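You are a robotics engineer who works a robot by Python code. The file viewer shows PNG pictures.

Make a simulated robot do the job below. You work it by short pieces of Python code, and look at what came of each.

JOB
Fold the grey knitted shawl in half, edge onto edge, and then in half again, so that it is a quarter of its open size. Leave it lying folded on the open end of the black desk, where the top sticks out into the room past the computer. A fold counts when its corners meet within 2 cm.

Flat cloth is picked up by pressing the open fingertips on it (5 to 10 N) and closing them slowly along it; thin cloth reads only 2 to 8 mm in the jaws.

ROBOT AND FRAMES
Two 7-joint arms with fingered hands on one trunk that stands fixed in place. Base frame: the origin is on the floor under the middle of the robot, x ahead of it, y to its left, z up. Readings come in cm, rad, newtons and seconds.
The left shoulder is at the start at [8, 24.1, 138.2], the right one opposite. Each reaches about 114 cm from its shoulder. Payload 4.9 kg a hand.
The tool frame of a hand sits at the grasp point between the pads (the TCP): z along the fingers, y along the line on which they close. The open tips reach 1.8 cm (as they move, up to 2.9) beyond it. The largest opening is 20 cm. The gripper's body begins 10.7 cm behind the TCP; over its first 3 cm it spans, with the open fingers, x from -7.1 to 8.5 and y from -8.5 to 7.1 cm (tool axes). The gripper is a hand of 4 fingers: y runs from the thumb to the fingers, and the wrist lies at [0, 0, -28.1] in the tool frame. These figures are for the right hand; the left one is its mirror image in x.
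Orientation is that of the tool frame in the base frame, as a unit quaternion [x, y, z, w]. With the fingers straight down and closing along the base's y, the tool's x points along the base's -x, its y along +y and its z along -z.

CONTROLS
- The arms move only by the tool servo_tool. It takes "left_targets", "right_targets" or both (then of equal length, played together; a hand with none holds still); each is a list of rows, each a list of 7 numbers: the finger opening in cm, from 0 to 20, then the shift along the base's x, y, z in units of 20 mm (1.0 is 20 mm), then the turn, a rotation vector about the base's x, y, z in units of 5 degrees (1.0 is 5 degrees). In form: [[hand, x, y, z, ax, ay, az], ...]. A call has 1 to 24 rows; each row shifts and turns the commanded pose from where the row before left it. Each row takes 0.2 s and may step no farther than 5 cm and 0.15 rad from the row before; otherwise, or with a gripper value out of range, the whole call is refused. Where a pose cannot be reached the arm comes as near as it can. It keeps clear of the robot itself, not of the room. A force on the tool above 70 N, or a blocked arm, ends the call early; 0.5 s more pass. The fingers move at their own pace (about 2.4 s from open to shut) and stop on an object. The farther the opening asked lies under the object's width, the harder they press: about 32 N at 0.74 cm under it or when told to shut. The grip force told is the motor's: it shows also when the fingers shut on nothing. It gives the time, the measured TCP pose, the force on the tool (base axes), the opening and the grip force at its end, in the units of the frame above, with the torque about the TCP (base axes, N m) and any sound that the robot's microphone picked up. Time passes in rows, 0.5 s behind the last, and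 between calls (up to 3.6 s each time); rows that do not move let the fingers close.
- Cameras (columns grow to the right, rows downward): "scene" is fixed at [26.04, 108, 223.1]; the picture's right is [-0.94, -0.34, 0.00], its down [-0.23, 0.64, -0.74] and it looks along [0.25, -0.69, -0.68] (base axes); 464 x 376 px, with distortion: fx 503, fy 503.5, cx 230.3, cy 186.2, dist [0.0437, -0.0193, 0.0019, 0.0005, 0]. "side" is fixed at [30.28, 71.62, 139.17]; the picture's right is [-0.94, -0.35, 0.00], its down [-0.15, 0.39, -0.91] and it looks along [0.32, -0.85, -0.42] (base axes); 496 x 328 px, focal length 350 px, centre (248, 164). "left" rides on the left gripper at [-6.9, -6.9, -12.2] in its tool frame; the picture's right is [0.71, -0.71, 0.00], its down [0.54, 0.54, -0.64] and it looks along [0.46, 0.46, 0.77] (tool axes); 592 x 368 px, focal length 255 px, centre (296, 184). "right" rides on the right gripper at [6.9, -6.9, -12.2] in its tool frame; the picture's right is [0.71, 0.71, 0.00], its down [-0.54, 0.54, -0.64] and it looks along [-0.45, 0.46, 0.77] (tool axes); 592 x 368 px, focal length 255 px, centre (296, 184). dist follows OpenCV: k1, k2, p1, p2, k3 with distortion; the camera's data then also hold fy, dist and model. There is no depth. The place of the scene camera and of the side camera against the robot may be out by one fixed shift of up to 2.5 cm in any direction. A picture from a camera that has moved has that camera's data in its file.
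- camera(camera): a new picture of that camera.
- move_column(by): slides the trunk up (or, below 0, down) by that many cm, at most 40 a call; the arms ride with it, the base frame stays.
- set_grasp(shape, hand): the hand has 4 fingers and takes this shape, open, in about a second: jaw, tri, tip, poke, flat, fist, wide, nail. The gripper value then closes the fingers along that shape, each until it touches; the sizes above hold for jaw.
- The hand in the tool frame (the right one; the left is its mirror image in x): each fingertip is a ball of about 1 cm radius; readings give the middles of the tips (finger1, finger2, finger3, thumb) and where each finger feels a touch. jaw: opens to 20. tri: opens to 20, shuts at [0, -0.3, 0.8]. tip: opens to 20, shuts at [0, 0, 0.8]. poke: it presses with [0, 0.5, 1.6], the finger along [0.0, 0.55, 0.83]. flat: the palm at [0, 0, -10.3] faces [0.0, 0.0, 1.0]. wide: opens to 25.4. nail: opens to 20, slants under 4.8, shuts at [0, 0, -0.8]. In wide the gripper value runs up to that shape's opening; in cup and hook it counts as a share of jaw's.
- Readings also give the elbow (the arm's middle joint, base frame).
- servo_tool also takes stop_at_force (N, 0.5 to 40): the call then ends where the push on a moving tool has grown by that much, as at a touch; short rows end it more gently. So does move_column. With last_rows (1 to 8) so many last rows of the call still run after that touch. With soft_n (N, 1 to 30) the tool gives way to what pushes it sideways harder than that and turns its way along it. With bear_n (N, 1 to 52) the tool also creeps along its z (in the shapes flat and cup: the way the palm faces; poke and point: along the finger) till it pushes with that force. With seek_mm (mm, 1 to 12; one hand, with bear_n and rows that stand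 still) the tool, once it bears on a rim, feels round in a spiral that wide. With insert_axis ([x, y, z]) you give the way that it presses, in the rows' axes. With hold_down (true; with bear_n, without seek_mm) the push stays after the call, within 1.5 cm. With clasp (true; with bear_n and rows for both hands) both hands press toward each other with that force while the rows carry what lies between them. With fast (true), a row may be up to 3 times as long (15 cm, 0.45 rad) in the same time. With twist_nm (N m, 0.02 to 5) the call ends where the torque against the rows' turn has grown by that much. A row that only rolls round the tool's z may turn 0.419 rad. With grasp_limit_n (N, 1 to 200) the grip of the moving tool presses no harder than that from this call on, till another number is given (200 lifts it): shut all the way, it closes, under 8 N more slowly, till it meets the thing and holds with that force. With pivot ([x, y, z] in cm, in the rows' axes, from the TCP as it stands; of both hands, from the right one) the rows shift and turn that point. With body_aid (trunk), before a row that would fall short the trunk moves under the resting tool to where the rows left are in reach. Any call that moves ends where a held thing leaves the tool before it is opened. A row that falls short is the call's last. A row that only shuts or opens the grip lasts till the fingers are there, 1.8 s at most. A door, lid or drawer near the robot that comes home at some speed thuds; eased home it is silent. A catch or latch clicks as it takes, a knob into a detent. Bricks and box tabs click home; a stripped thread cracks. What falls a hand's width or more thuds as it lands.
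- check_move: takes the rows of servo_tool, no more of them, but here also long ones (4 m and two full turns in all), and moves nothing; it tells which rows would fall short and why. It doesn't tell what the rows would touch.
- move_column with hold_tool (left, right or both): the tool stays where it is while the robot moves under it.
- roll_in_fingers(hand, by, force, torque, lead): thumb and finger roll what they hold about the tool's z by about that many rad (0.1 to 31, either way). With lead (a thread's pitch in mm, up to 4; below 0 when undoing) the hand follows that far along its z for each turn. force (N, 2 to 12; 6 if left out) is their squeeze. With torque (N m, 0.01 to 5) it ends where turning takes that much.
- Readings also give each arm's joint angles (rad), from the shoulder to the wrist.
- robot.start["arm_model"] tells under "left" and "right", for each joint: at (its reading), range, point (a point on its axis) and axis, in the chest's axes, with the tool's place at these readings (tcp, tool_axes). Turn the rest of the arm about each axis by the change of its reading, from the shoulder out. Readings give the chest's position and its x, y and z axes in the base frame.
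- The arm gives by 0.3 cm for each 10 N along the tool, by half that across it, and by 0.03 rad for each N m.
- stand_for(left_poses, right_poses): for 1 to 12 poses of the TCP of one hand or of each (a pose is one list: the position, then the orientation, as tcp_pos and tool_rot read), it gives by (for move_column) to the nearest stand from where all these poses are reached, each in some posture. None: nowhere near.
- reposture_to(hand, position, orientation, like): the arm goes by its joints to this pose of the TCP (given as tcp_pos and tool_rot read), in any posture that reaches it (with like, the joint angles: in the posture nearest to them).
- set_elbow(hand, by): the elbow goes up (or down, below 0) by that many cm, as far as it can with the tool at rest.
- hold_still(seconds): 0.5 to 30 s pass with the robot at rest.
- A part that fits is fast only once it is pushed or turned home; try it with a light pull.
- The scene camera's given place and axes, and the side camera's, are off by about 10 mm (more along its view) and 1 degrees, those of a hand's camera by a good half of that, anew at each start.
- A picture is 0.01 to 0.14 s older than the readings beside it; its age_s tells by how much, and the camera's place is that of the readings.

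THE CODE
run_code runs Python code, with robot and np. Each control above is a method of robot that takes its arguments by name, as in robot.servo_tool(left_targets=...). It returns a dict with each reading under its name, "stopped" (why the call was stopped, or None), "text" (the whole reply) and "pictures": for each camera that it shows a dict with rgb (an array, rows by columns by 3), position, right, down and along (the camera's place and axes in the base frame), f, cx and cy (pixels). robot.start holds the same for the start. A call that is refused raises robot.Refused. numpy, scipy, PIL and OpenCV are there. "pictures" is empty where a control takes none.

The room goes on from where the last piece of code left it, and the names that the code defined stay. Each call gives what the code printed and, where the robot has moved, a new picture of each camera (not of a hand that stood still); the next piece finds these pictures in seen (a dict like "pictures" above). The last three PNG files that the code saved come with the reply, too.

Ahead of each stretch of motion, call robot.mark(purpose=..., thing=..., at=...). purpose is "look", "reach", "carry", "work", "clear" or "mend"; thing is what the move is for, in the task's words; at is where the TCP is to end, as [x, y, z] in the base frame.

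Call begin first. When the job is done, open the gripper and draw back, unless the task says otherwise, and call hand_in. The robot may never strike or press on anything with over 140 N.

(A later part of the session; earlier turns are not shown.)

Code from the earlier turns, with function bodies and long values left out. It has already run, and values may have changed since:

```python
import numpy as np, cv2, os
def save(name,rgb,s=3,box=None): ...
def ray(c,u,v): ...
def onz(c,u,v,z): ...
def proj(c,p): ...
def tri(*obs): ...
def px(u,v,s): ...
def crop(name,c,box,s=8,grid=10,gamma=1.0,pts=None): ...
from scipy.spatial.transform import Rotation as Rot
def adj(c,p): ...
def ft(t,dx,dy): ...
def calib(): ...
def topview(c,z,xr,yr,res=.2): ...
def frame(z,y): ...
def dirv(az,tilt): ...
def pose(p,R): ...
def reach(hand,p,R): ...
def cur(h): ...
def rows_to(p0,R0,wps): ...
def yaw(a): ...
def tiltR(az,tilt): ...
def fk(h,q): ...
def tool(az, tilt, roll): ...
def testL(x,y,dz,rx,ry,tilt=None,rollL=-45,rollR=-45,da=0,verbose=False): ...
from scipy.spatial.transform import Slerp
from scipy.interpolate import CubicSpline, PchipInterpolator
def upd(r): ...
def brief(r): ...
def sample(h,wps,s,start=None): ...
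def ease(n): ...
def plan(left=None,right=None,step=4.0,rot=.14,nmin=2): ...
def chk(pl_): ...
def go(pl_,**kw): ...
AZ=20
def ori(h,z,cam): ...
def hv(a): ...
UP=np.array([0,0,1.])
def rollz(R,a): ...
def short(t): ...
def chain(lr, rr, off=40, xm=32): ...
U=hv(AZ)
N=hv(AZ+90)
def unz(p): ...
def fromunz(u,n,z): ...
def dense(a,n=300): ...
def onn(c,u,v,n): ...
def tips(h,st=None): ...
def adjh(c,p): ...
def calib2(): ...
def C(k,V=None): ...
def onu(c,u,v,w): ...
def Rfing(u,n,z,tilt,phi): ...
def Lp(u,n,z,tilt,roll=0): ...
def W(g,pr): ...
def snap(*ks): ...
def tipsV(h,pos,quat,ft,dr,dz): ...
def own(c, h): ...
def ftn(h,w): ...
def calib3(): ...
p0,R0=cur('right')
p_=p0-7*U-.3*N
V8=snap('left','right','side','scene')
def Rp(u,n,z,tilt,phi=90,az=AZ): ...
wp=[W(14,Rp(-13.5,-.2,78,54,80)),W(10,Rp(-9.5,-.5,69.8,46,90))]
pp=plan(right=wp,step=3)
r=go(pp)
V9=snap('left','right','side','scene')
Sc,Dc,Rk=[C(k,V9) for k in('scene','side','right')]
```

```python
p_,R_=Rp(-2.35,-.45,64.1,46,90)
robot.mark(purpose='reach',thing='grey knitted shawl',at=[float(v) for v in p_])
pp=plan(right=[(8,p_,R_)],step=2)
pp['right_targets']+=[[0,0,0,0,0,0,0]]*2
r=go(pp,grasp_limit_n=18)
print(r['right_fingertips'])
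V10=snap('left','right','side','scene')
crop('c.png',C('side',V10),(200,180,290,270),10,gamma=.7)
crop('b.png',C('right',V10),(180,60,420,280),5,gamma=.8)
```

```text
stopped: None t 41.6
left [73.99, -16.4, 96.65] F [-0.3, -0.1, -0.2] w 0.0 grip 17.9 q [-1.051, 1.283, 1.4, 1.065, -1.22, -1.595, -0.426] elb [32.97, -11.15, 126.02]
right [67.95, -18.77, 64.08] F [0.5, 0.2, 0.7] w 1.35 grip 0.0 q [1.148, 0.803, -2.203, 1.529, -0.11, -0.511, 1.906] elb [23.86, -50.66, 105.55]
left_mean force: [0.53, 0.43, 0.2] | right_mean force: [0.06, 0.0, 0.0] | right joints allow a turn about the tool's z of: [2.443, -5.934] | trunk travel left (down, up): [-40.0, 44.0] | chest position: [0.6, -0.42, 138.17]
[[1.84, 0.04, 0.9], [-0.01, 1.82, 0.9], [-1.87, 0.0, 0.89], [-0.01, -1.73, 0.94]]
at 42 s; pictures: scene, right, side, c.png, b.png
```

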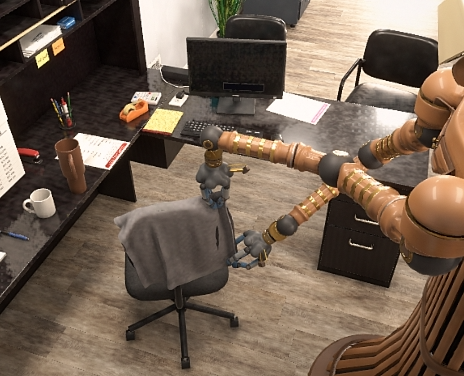

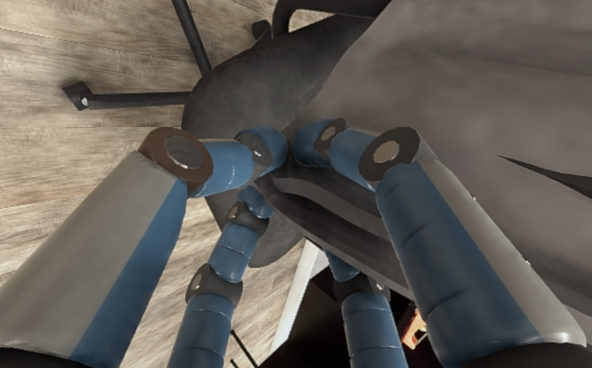

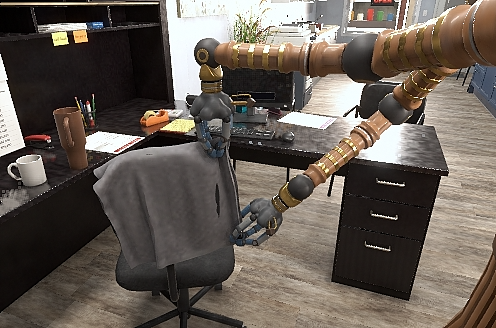

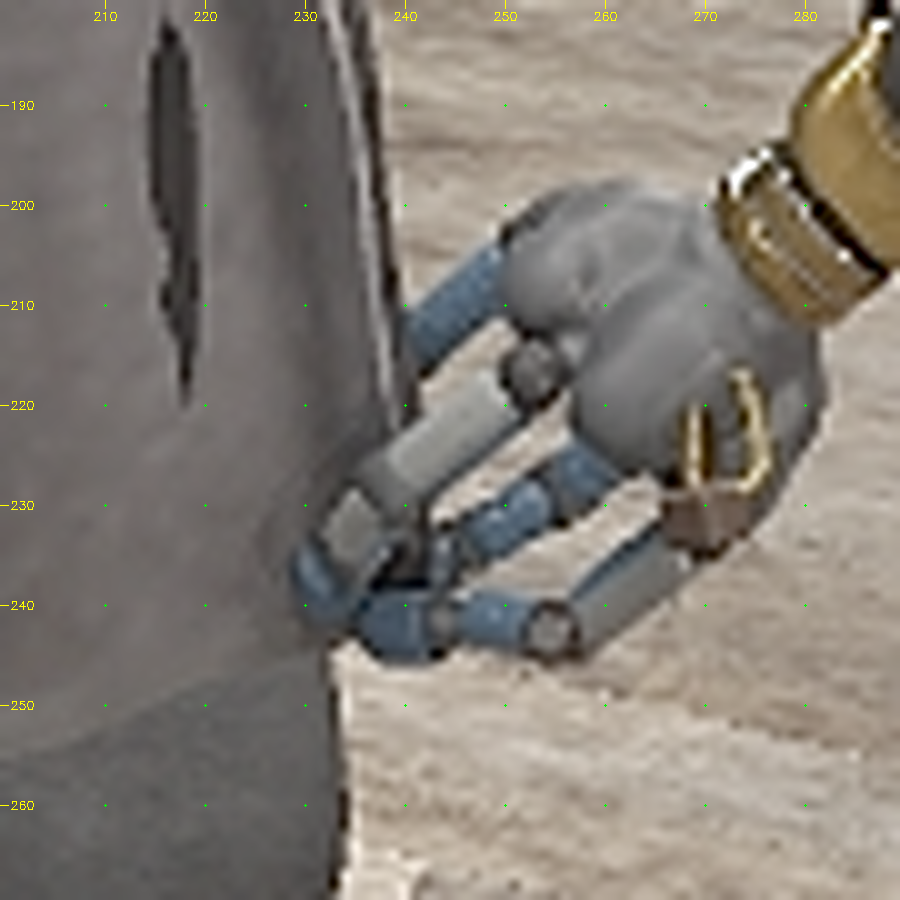

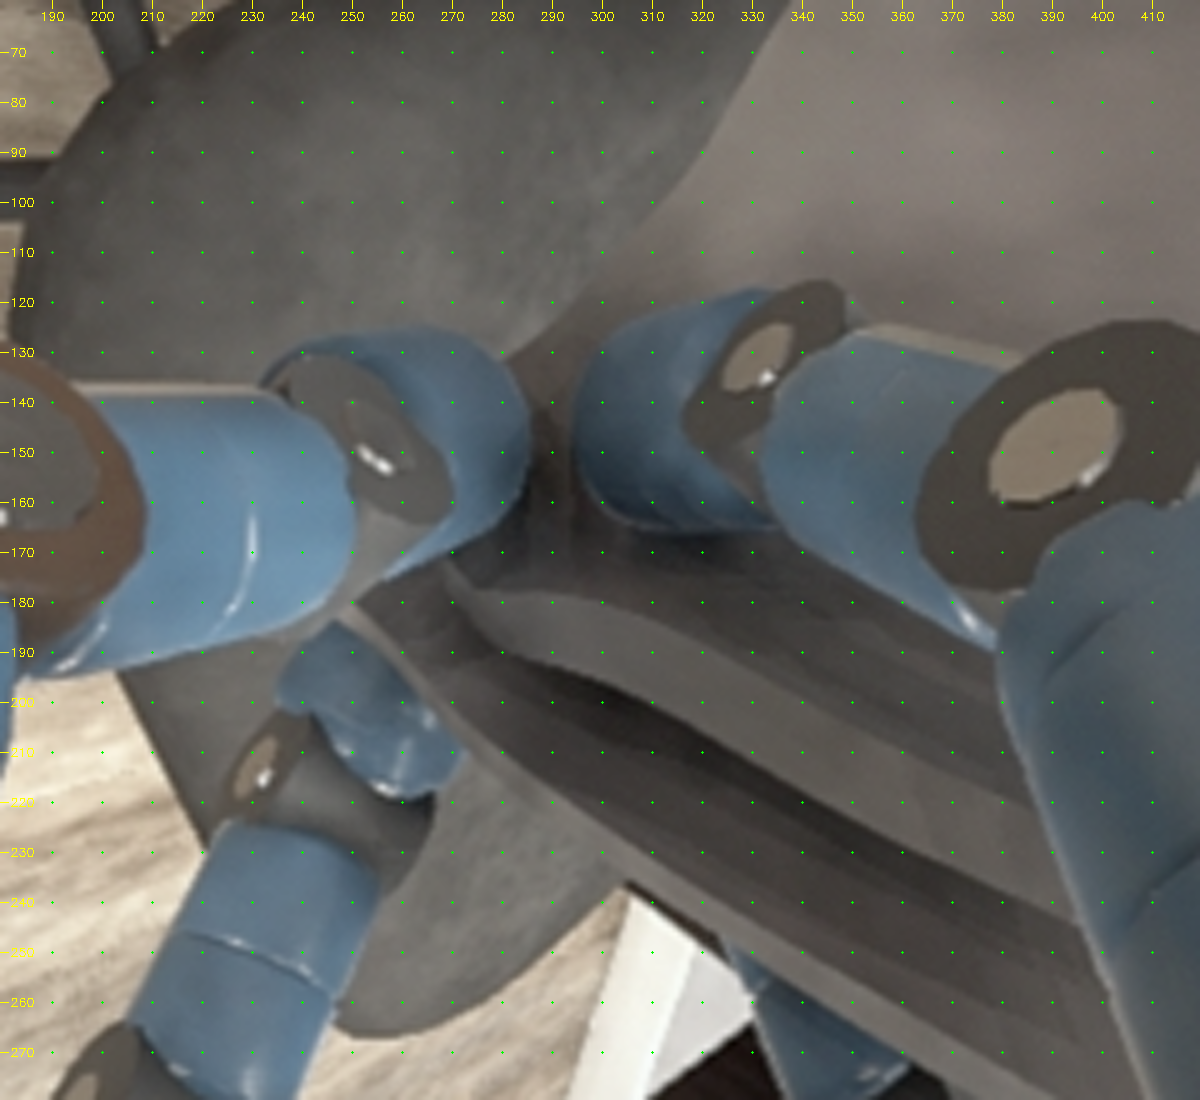

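```python
r=upd(robot.hold_still(seconds=0.5));brief(r);print(r['right_fingertips'])
V10=snap('left','right','side','scene')
crop('c.png',C('side',V10),(200,180,290,270),10,gamma=.7)
crop('b.png',C('right',V10),(180,60,420,280),5,gamma=.7)
pl,Rl=cur('left');pr,Rr_=cur('right')
bl=tips('left').mean(0);br=tips('right').mean(0);print(unz(bl),unz(br),np.linalg.norm(bl-br))
```

```text
stopped: None t 44.2
left [73.93, -16.4, 96.51] F [0.2, -0.2, -0.1] w 0.0 grip 18.0 q [-1.051, 1.283, 1.4, 1.065, -1.22, -1.595, -0.426] elb [33.19, -11.36, 125.89]
right [67.89, -18.66, 64.15] F [0.3, 1.2, 3.5] w 0.0 grip 18.0 q [1.15, 0.803, -2.203, 1.532, -0.112, -0.511, 1.906] elb [23.56, -50.35, 105.19]
left_mean force: [-0.06, 0.1, 0.12] | right_mean force: [0.64, 0.12, 2.82] | trunk travel left (down, up): [-40.0, 44.0] | chest position: [0.59, -0.42, 138.17]
[[1.05, -0.38, 0.89], [-0.4, 1.18, 0.94], [-1.34, 0.45, 0.99], [-0.04, -1.14, 0.9]]
[ 3.96 -0.54 95.57] [-1.79 -0.52 63.43] 32.653716166512545
at 44 s; pictures: scene, right, side, c.png, b.png
```

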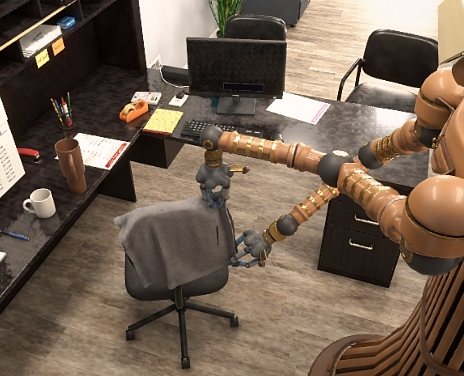

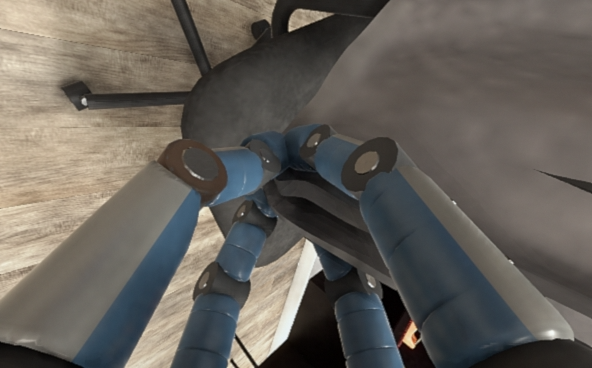

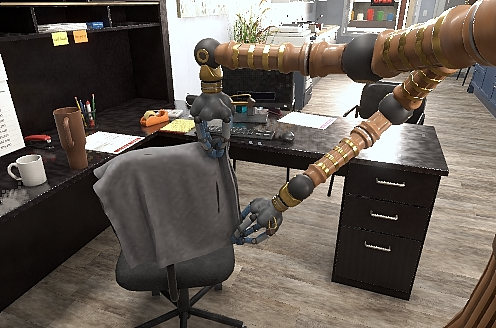

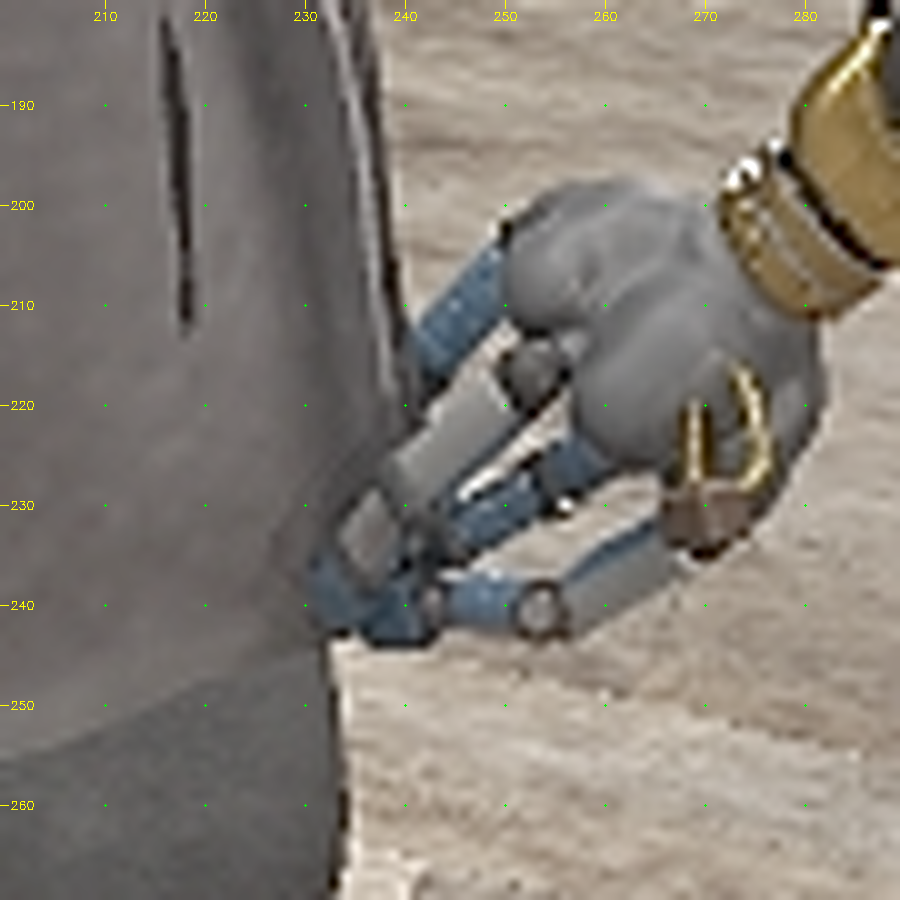

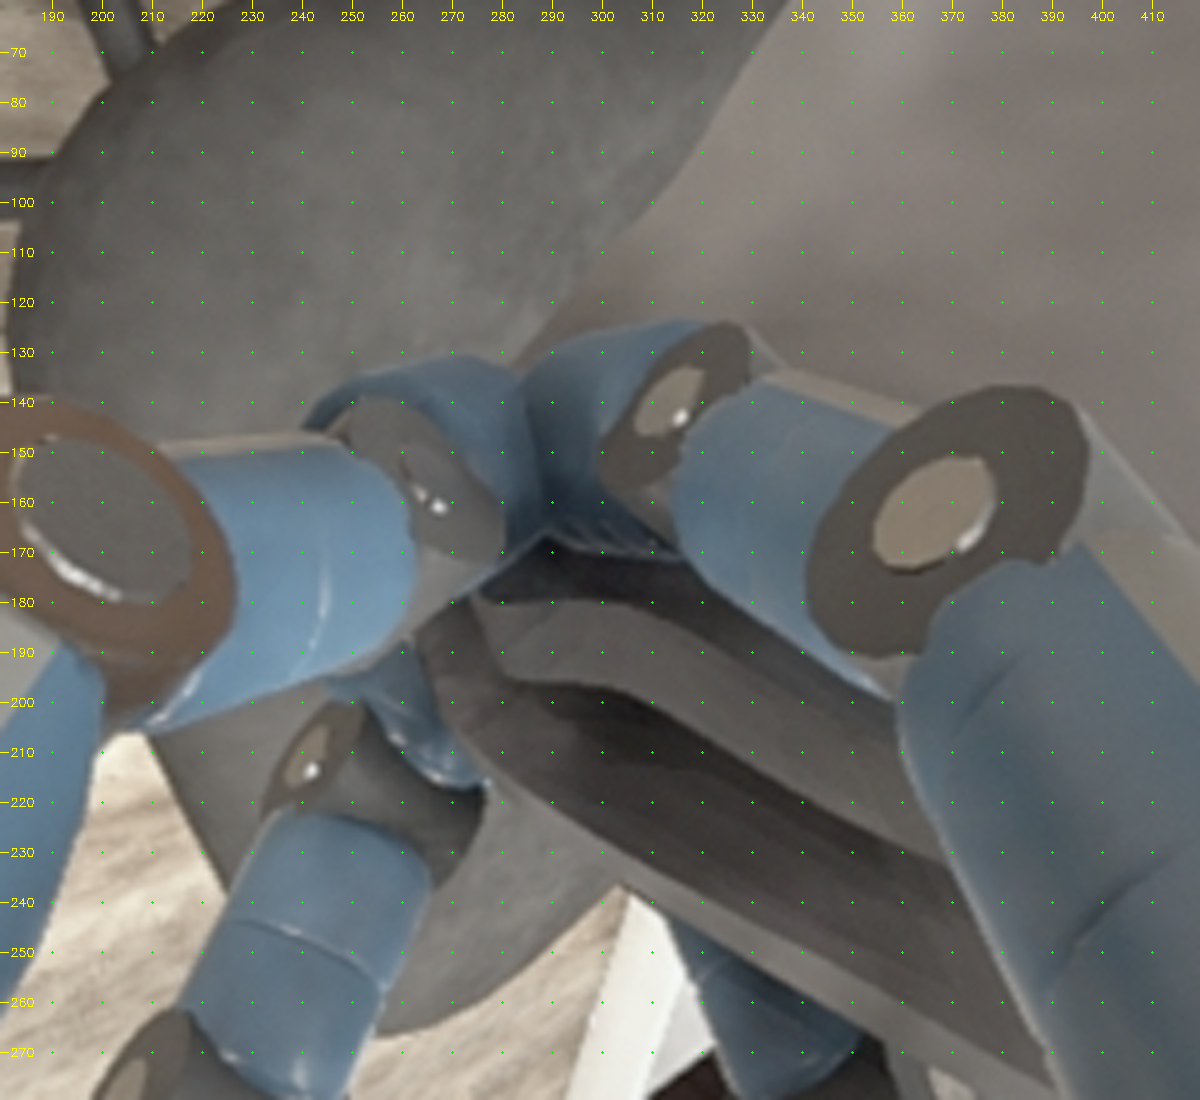

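```python
BO=np.array([0,0,.93])
def ball(h):p,R=cur(h);return p+R.apply(BO)
def Lo(az,t,r=0):return rollz(ori('left',dirv(az,t),UP),r)
def Ro(az,t,r=0):return rollz(ori('right',dirv(az,t),UP),90+r)
def sl(a,b,t):return Slerp([0,1],Rot.concatenate([a,b]))(t)
def edir(az,el):return hv(az)*np.cos(np.radians(el))+UP*np.sin(np.radians(el))
def pairpath(keys,n):
    # keys: (left ball, edge azimuth, edge elevation, span, left rot, right rot)
    t=np.linspace(0,1,len(keys));s_=ease(n)
    A=PchipInterpolator(t,np.array([np.r_[k[0],k[1],k[2],k[3]] for k in keys]))(s_)
    RL=Slerp(t,Rot.concatenate([k[4] for k in keys]))(s_);RR=Slerp(t,Rot.concatenate([k[5] for k in keys]))(s_)
    Lw=[(0,A[i,:3]-RL[i].apply(BO),RL[i]) for i in range(n)]
    Rw=[(0,A[i,:3]+A[i,5]*edir(A[i,3],A[i,4])-RR[i].apply(BO),RR[i]) for i in range(n)]
    return Lw,Rw
def key_now():
    a,b=ball('left'),ball('right');e=b-a;d=np.linalg.norm(e)
    return (a,np.degrees(np.arctan2(e[1],e[0]))%360,np.degrees(np.arcsin(e[2]/d)),d,cur('left')[1],cur('right')[1])
def pairplan(keys,step=3.5,rot=.12,n0=3):
    for n in range(n0,200):
        Lw,Rw=pairpath(keys,n);out={'left_targets':rows_to(*cur('left'),Lw),'right_targets':rows_to(*cur('right'),Rw)}
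        a=np.array(out['left_targets']+out['right_targets'])
        if np.linalg.norm(a[:,1:4],axis=1).max()*2<=step and np.radians(np.linalg.norm(a[:,4:],axis=1).max()*5)<=rot:return out
k0=key_now();print(k0[:4])
L3,R3=Lo(-75,78),Ro(-65,45)
lift=[k0,(fromunz(3,-1,108),215,-52,32.0,sl(k0[4],L3,.33),sl(k0[5],R3,.3)),(fromunz(1,-4,121),236,-24,31.8,sl(k0[4],L3,.67),sl(k0[5],R3,.63)),
      (np.array([69,-28,132.]),254,-3,31.8,L3,R3)]
carry=[(np.array([64,-44,131.]),260,1,32,Lo(-75,80),Ro(-72,45)),(np.array([55,-62,128.]),263,1.5,32,Lo(-78,80),Ro(-76,47)),(np.array([44,-79.5,125.]),264,1.5,32.2,Lo(-84,82),Ro(-82,52))]
pp=pairplan(lift+carry);print(short(chk(pp)[1]),chk(pp)[0])
def chain_check(keys,n=24):
    Lw,Rw=pairpath(keys,n);return short(robot.check_move(left_targets=rows_to(*cur('left'),Lw),right_targets=rows_to(*cur('right'),Rw))['text'])
def lay(off,x0=44,x1=22,y0=-79.5,y1=-78.5):
    u=UP*off
    return [(np.array([x0,y0,121.])+u,264,1.5,32.2,Lo(-84,92),Ro(-82,60)),(np.array([(x0+x1)/2,(y0+y1)/2,109.])+u,264,1.5,32.2,Lo(-98,88),Ro(-85,52)),(np.array([x1,y1,98.])+u,264,1.5,32.2,Lo(-115,84),Ro(-90,45)),
      (np.array([(x0+x1)/2,(y0+y1)/2,91.])+u,264,1.5,32.2,Lo(-100,80,-35),Ro(-92,45,-25)),(np.array([x0,y0,80.])+u,264,0,32.2,Lo(-88,74,-70),Ro(-95,48,-50))]
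for off in(36,40):print(off,chain_check(lift+carry+lay(off)))
```

```text
(array([ 73.91, -16.42,  95.58]), np.float64(200.48356797042536), np.float64(-79.83251855352202), np.float64(32.587687628002705))
every row is in reach 57
36 every row is in reach
40 every row is in reach
at 44 s; pictures: scene, side
```

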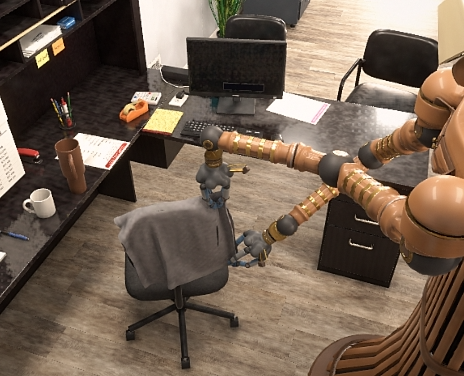

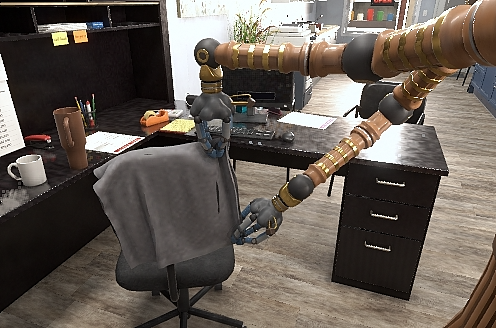

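```python
pp=pairplan(lift[:3],step=3.6)
robot.mark(purpose='carry',thing='grey knitted shawl',at=[float(v) for v in lift[2][0]])
print(len(pp['left_targets']))
r=go(pp)
V11=snap('left','right','side','scene')
crop('a.png',C('side',V11),(80,30,340,290),4,gamma=.7)
crop('b.png',C('scene',V11),(100,100,340,310),5,gamma=.8)
save('c.png',V11['right']['rgb'],2)
```

```text
20
stopped: None t 48.8
left [72.48, -20.37, 121.77] F [-0.7, -0.7, -2.1] w 0.0 grip 17.7 q [-1.009, 1.792, 1.826, 1.52, -0.965, -1.819, 0.012] elb [34.65, -11.0, 147.04]
right [56.06, -44.94, 108.94] F [0.1, 0.1, 0.0] w 0.0 grip 17.7 q [1.347, 1.899, -1.834, 2.334, 1.208, -1.236, 0.494] elb [21.15, -64.89, 151.67]
left joints allow a turn about the tool's z of: [3.142, -2.967] | right joints allow a turn about the tool's z of: [2.967, -1.745] | trunk travel left (down, up): [-40.0, 44.0] | chest position: [0.59, -0.38, 138.02]
at 49 s; pictures: scene, right, left, side, a.png, b.png, c.png
```

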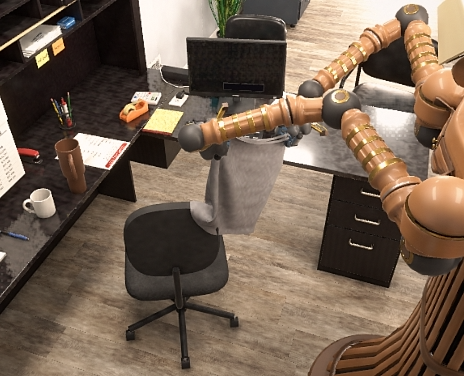

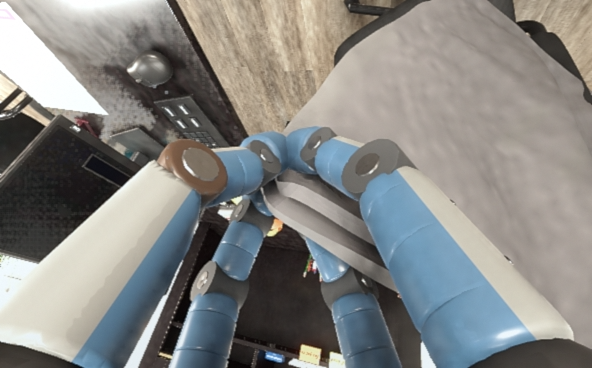

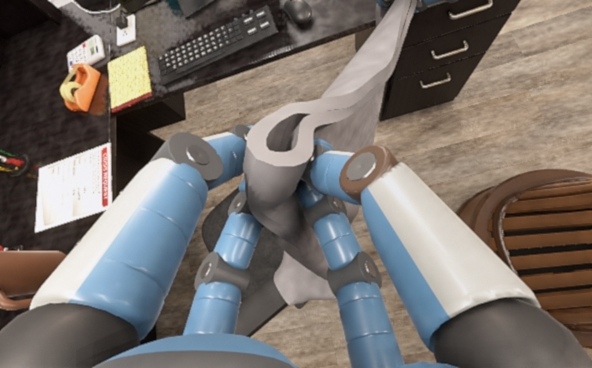

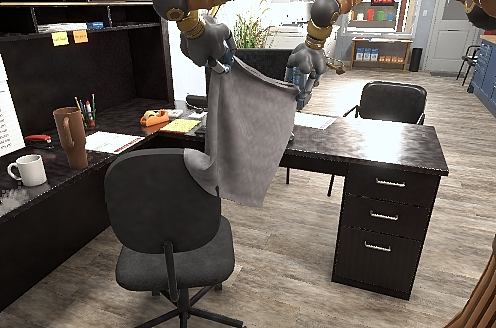

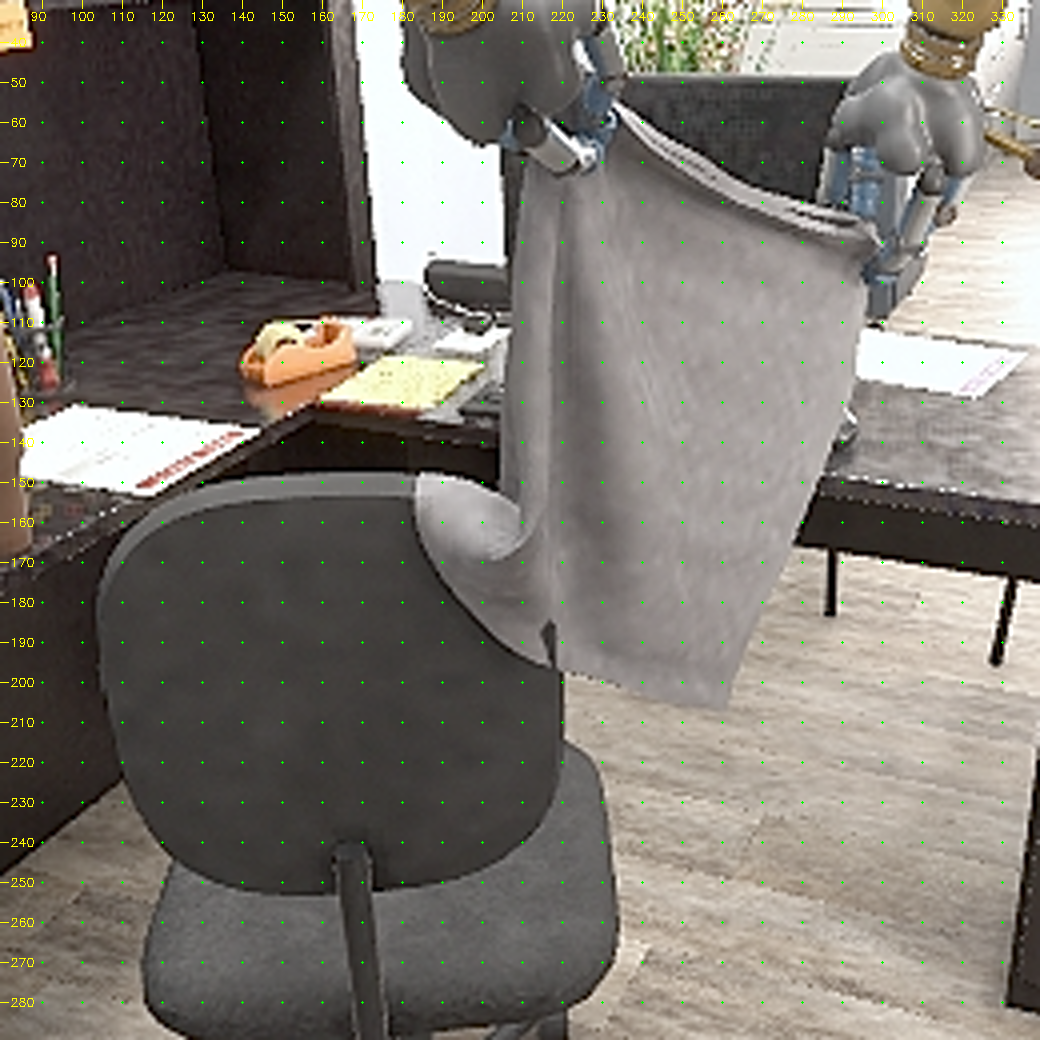

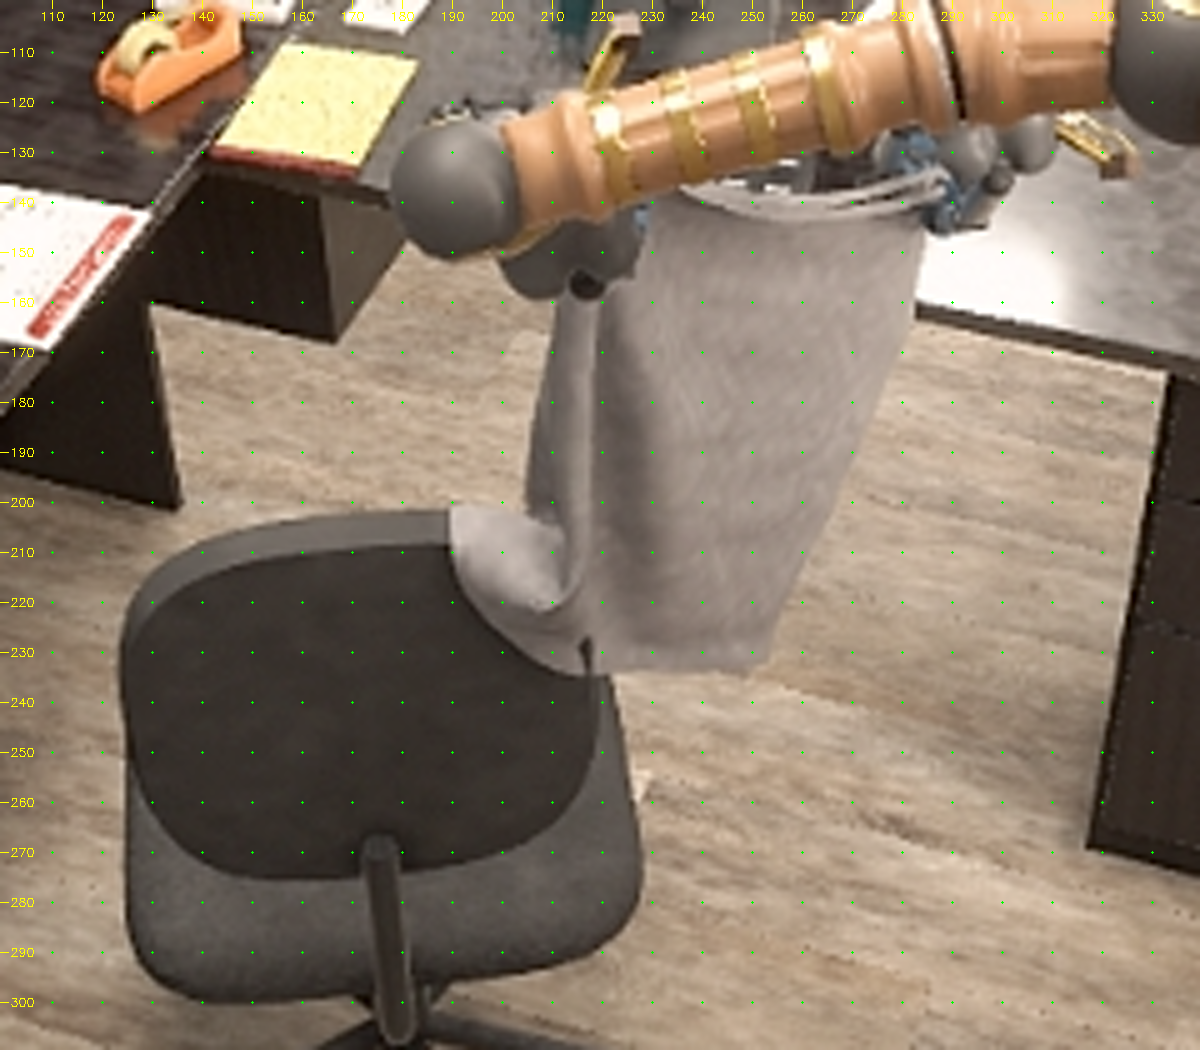

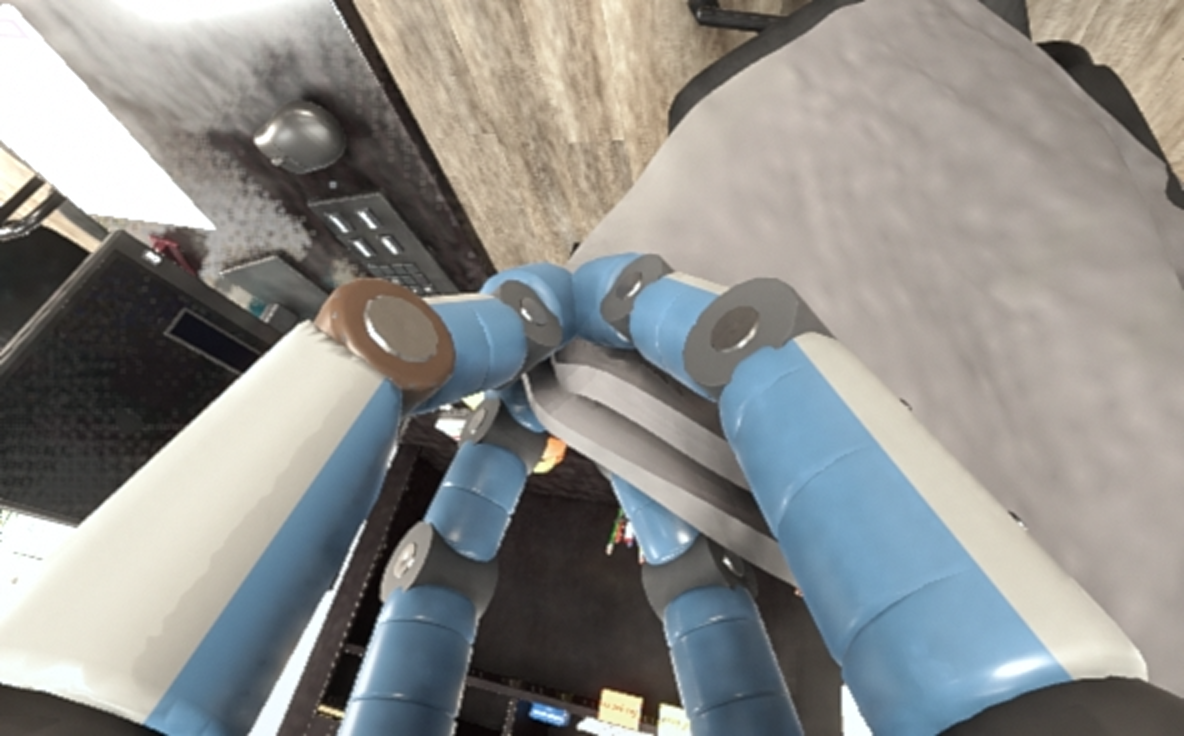

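```python
k0=key_now();print(k0[:4])
L3,R3=Lo(-72,76),Ro(-60,45)
keys=[k0,(fromunz(3,-3,131),242,-12,32,sl(k0[4],L3,.5),sl(k0[5],R3,.5)),(fromunz(2,-5,139),250,-3,32,L3,R3),
(np.array([66,-38,137.]),258,1,32,Lo(-74,79),Ro(-70,46)),(np.array([56,-60,131.]),263,1.5,32.1,Lo(-78,80),Ro(-76,47)),(np.array([45,-79.5,126.]),264,1.5,32.3,Lo(-84,84),Ro(-82,54))]
pp=pairplan(keys,step=3.2);print(chk(pp)[0],short(chk(pp)[1]))
n=len(pp['left_targets']);Lw,Rw=pairpath(keys,n);print(np.array([np.r_[a[1],b[1]] for a,b in zip(Lw,Rw)])[::4])
```

```text
(array([ 72.45, -21.13, 121.24]), np.float64(236.170178486728), np.float64(-24.43065991776543), np.float64(31.806562766494046))
44 left hand would fall short: row 12, 13, 14, 15, 16, 17 (row 12: the arm would meet the other arm; short by 0.6 cm and 0.0 rad; another posture of the arm reaches the last pose)
right hand would fall short: row 17 (row 17: the arm would meet the other arm; short by 2.0 cm and 0.017 rad; another posture of the arm reaches the last pose)
[[  72.56  -20.22  122.18   56.15  -44.95  109.64]
 [  73.36  -18.96  126.57   57.35  -45.38  117.05]
 [  73.74  -18.46  130.96   58.75  -46.38  124.44]
 [  73.62  -18.9   135.69   60.23  -48.07  131.89]
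 [  73.37  -20.29  139.11   61.99  -50.46  137.54]
 [  71.56  -24.88  138.83   62.3   -55.79  138.73]
 [  67.06  -34.3   137.61   59.9   -65.74  138.51]
 [  62.67  -44.08  135.58   57.19  -75.85  136.75]
 [  57.8   -54.99  132.33   53.64  -87.02  133.63]
 [  52.8   -64.91  129.62   49.14  -97.05  130.93]
 [  47.59  -74.17  127.21   44.18 -106.41  128.51]]
at 53 s; pictures: scene, side
```

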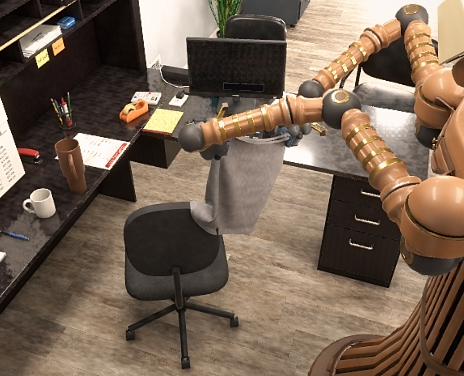

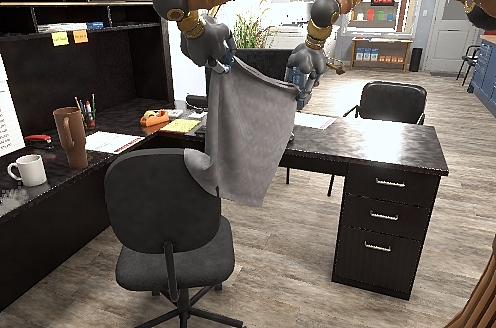

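```python
def mk(raz,rt_,laz,lt_,eaz=0):
    L3,R3=Lo(laz,lt_),Ro(raz,rt_)
    return [k0,(fromunz(3,-3,131),242+eaz*.5,-12,32,sl(k0[4],L3,.5),sl(k0[5],R3,.5)),(fromunz(2,-5,139),250+eaz,-3,32,L3,R3),
    (np.array([66,-38,137.]),258+eaz,1,32,Lo((2*laz-84)/3,lt_+2),Ro((2*raz-82)/3,rt_)),(np.array([56,-60,131.]),263+eaz*.5,1.5,32.1,Lo((laz-168)/3,80),Ro((raz-164)/3,(rt_+54)/2)),(np.array([45,-79.5,126.]),264,1.5,32.3,Lo(-84,84),Ro(-82,54))]
for a in[(-60,45,-72,76),(-45,50,-72,76),(-45,60,-72,76),(-60,60,-72,76),(-35,55,-72,76),(-45,55,-85,76),(-45,55,-72,76,-8),(-60,45,-85,76,-8)]:
    keys=mk(*a);pp=pairplan(keys,step=3.2);print(a,short(chk(pp)[1])[:200],'||',chain_check(keys+lay(38))[:200])
```

```text
(-60, 45, -72, 76) left hand would fall short: row 13, 14, 15, 16, 17 (row 13: the arm would meet the other arm; short by 4.8 cm and 0.017 rad; another posture of the arm reaches the last pose)
right hand would fall sho || left hand would fall short: row 8, 9, 10 (row 8: the arm would meet the other arm; short by 9.4 cm and 0.035 rad; another posture of the arm reaches the last pose)
right hand would fall short: row 10 
(-45, 50, -72, 76) left hand would fall short: row 13, 14, 15, 16 (row 13: the arm would meet the other arm; short by 4.8 cm and 0.017 rad; another posture of the arm reaches the last pose)
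right hand would fall short:  || left hand would fall short: row 8, 9 (row 8: the arm would meet the other arm; short by 9.4 cm and 0.035 rad; another posture of the arm reaches the last pose)
right hand would fall short: row 9 (row 
(-45, 60, -72, 76) left hand would fall short: row 13, 14, 15 (row 13: the arm would meet the other arm; short by 4.8 cm and 0.017 rad; another posture of the arm reaches the last pose)
right hand would fall short: row  || left hand would fall short: row 8, 9 (row 8: the arm would meet the other arm; short by 9.4 cm and 0.035 rad; another posture of the arm reaches the last pose)
right hand would fall short: row 9 (row 
(-60, 60, -72, 76) left hand would fall short: row 13, 14, 15, 16, 17 (row 13: the arm would meet the other arm; short by 4.8 cm and 0.017 rad; another posture of the arm reaches the last pose)
right hand would fall sho || left hand would fall short: row 8, 9, 10 (row 8: the arm would meet the other arm; short by 9.4 cm and 0.035 rad; another posture of the arm reaches the last pose)
right hand would fall short: row 9, 
(-35, 55, -72, 76) left hand would fall short: row 13, 14 (row 13: the arm would meet the other arm; short by 4.8 cm and 0.017 rad; another posture of the arm reaches the last pose)
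right hand would fall short: row 14 ( || left hand would fall short: row 8 (row 8: the arm would meet the other arm; short by 9.4 cm and 0.035 rad; another posture of the arm reaches the last pose)
right hand would fall short: row 8 (row 8: 
(-45, 55, -85, 76) left hand would fall short: row 14, 15, 16, 17, 18, 19, 20, 21, 22 (row 14: the arm would meet the other arm; short by 2.5 cm and 0.0 rad; another posture of the arm reaches the last pose) || left hand would fall short: row 8 (row 8: the arm would meet the other arm; short by 1.8 cm and 0.0 rad; another posture of the arm reaches the last pose)
(-45, 55, -72, 76, -8) left hand would fall short: row 13, 14 (row 13: the arm would meet the other arm; short by 4.8 cm and 0.017 rad; another posture of the arm reaches the last pose)
right hand would fall short: row 14 ( || left hand would fall short: row 8 (row 8: the arm would meet the other arm; short by 9.4 cm and 0.035 rad; another posture of the arm reaches the last pose)
right hand would fall short: row 8 (row 8: 
(-60, 45, -85, 76, -8) left hand would fall short: row 14, 15, 16, 17, 18, 19, 20, 21, 22 (row 14: the arm would meet the other arm; short by 2.5 cm and 0.0 rad; another posture of the arm reaches the last pose) || left hand would fall short: row 8 (row 8: the arm would meet the other arm; short by 1.8 cm and 0.0 rad; another posture of the arm reaches the last pose)
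at 60 s; pictures: scene, side
```

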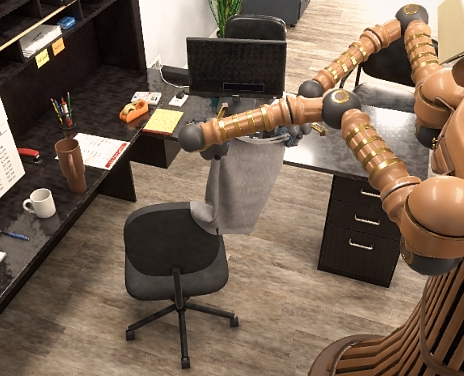

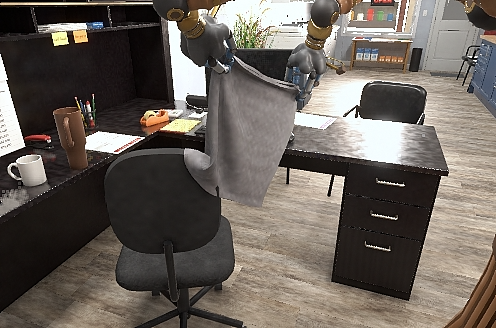

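```python
keys=mk(-52,52,-78,77)
pp=pairplan(keys[:3],step=3.2);print(chk(pp)[0],short(chk(pp)[1]))
robot.mark(purpose='carry',thing='grey knitted shawl',at=[float(v) for v in keys[2][0]])
r=go(pp)
V12=snap('left','right','side','scene')
crop('a.png',C('side',V12),(120,0,340,200),5,gamma=.7)
crop('b.png',C('scene',V12),(140,40,340,250),5,gamma=.8)
k0=key_now();print(k0[:4])
keys=[k0]+keys[3:]
pp=pairplan(keys,step=3.2);print(chk(pp)[0],short(chk(pp)[1]),'||',chain_check(keys+lay(38)))
```

```text
13 every row is in reach
stopped: None t 66.3
left [73.29, -20.67, 139.06] F [-2.8, -4.9, -2.0] w 0.0 grip 18.1 q [-1.1, 1.95, 1.763, 1.728, -0.663, -1.843, 0.459] elb [30.61, -11.23, 154.16]
right [62.22, -50.92, 137.76] F [1.5, 4.4, -0.5] w 0.0 grip 18.2 q [1.377, 1.962, -1.316, 2.257, 1.143, -1.728, -0.586] elb [19.6, -63.49, 156.14]
left joints allow a turn about the tool's z of: [4.712, 0.0] | right joints allow a turn about the tool's z of: [3.665, -2.443] | trunk travel left (down, up): [-40.0, 44.0] | chest position: [0.56, -0.42, 138.23]
(array([ 73.47, -21.56, 138.85]), np.float64(250.16025988009946), np.float64(-2.9901766770323506), np.float64(31.870993846822763))
27 left hand would fall short: row 5 (row 5: the arm would meet the other arm; short by 3.7 cm and 0.0 rad; another posture of the arm reaches the last pose) || left hand would fall short: row 4 (row 4: the arm would meet the other arm; short by 4.1 cm and 0.0 rad; another posture of the arm reaches the last pose)
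at 68 s; pictures: scene, right, left, side, a.png, b.png
```

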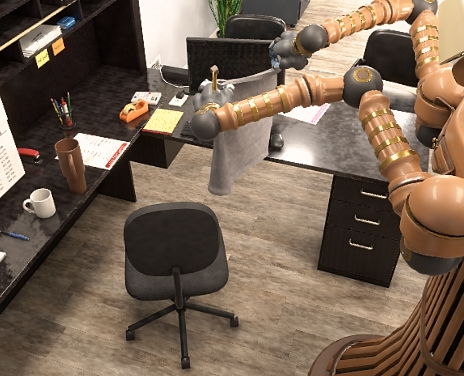

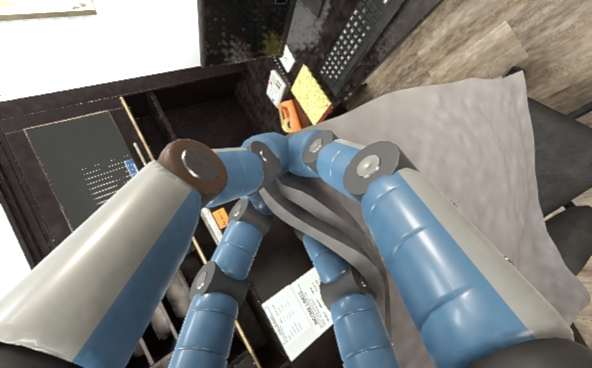

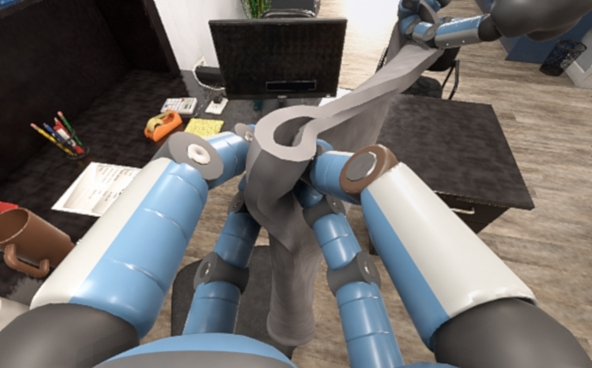

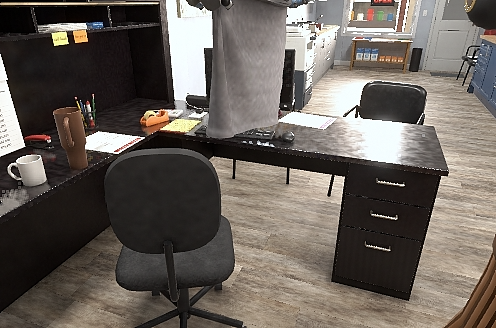

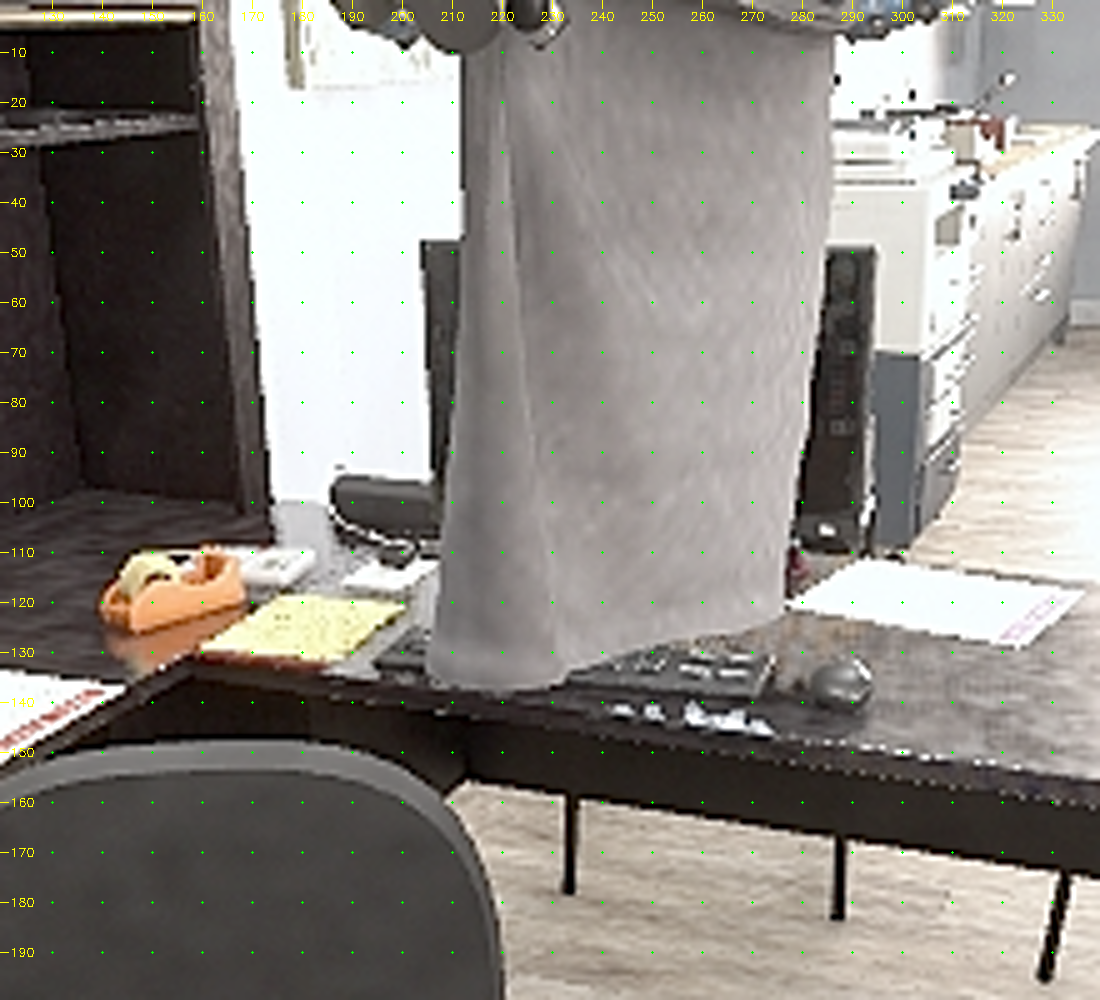

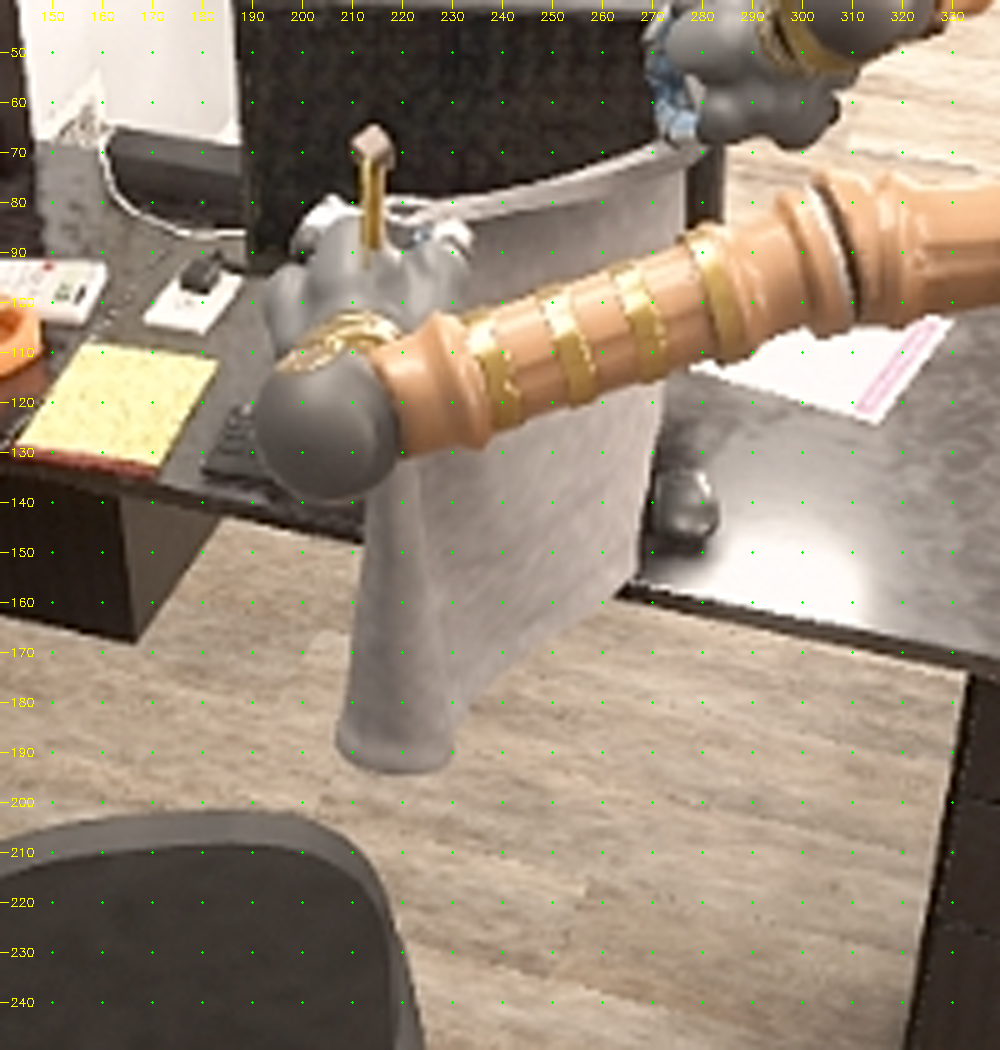

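```python
keys=[k0,(np.array([72,-31,134.]),255,0,31.1,Lo(-78,79),Ro(-60,52)),(np.array([68,-44,129.5]),260,1,31.2,Lo(-79,80),Ro(-69,52)),(np.array([58,-63,127.]),263,1.5,31.4,Lo(-81,82),Ro(-77,52)),(np.array([45,-79.5,126.]),264,1.5,31.5,Lo(-84,84),Ro(-84,52))]
pp=pairplan(keys,step=3.4);t=short(chk(pp)[1]);print(chk(pp)[0],t)
if t.startswith('every'):
    robot.mark(purpose='carry',thing='grey knitted shawl',at=[45,-79.5,126])
    r=go(pp)
    V13=snap('left','right','side','scene')
    crop('a.png',C('side',V13),(280,0,480,190),6,gamma=.7)
    crop('b.png',C('scene',V13),(270,0,464,200),6,gamma=.8)
    save('c.png',V13['right']['rgb'],2)
```

```text
30 left hand would fall short: row 9, 10, 11, 12, 13, 14, 15 (row 9: the arm would meet the robot's body; short by 6.0 cm and 0.0 rad; another posture of the arm reaches the last pose)
at 68 s; pictures: scene, side
```

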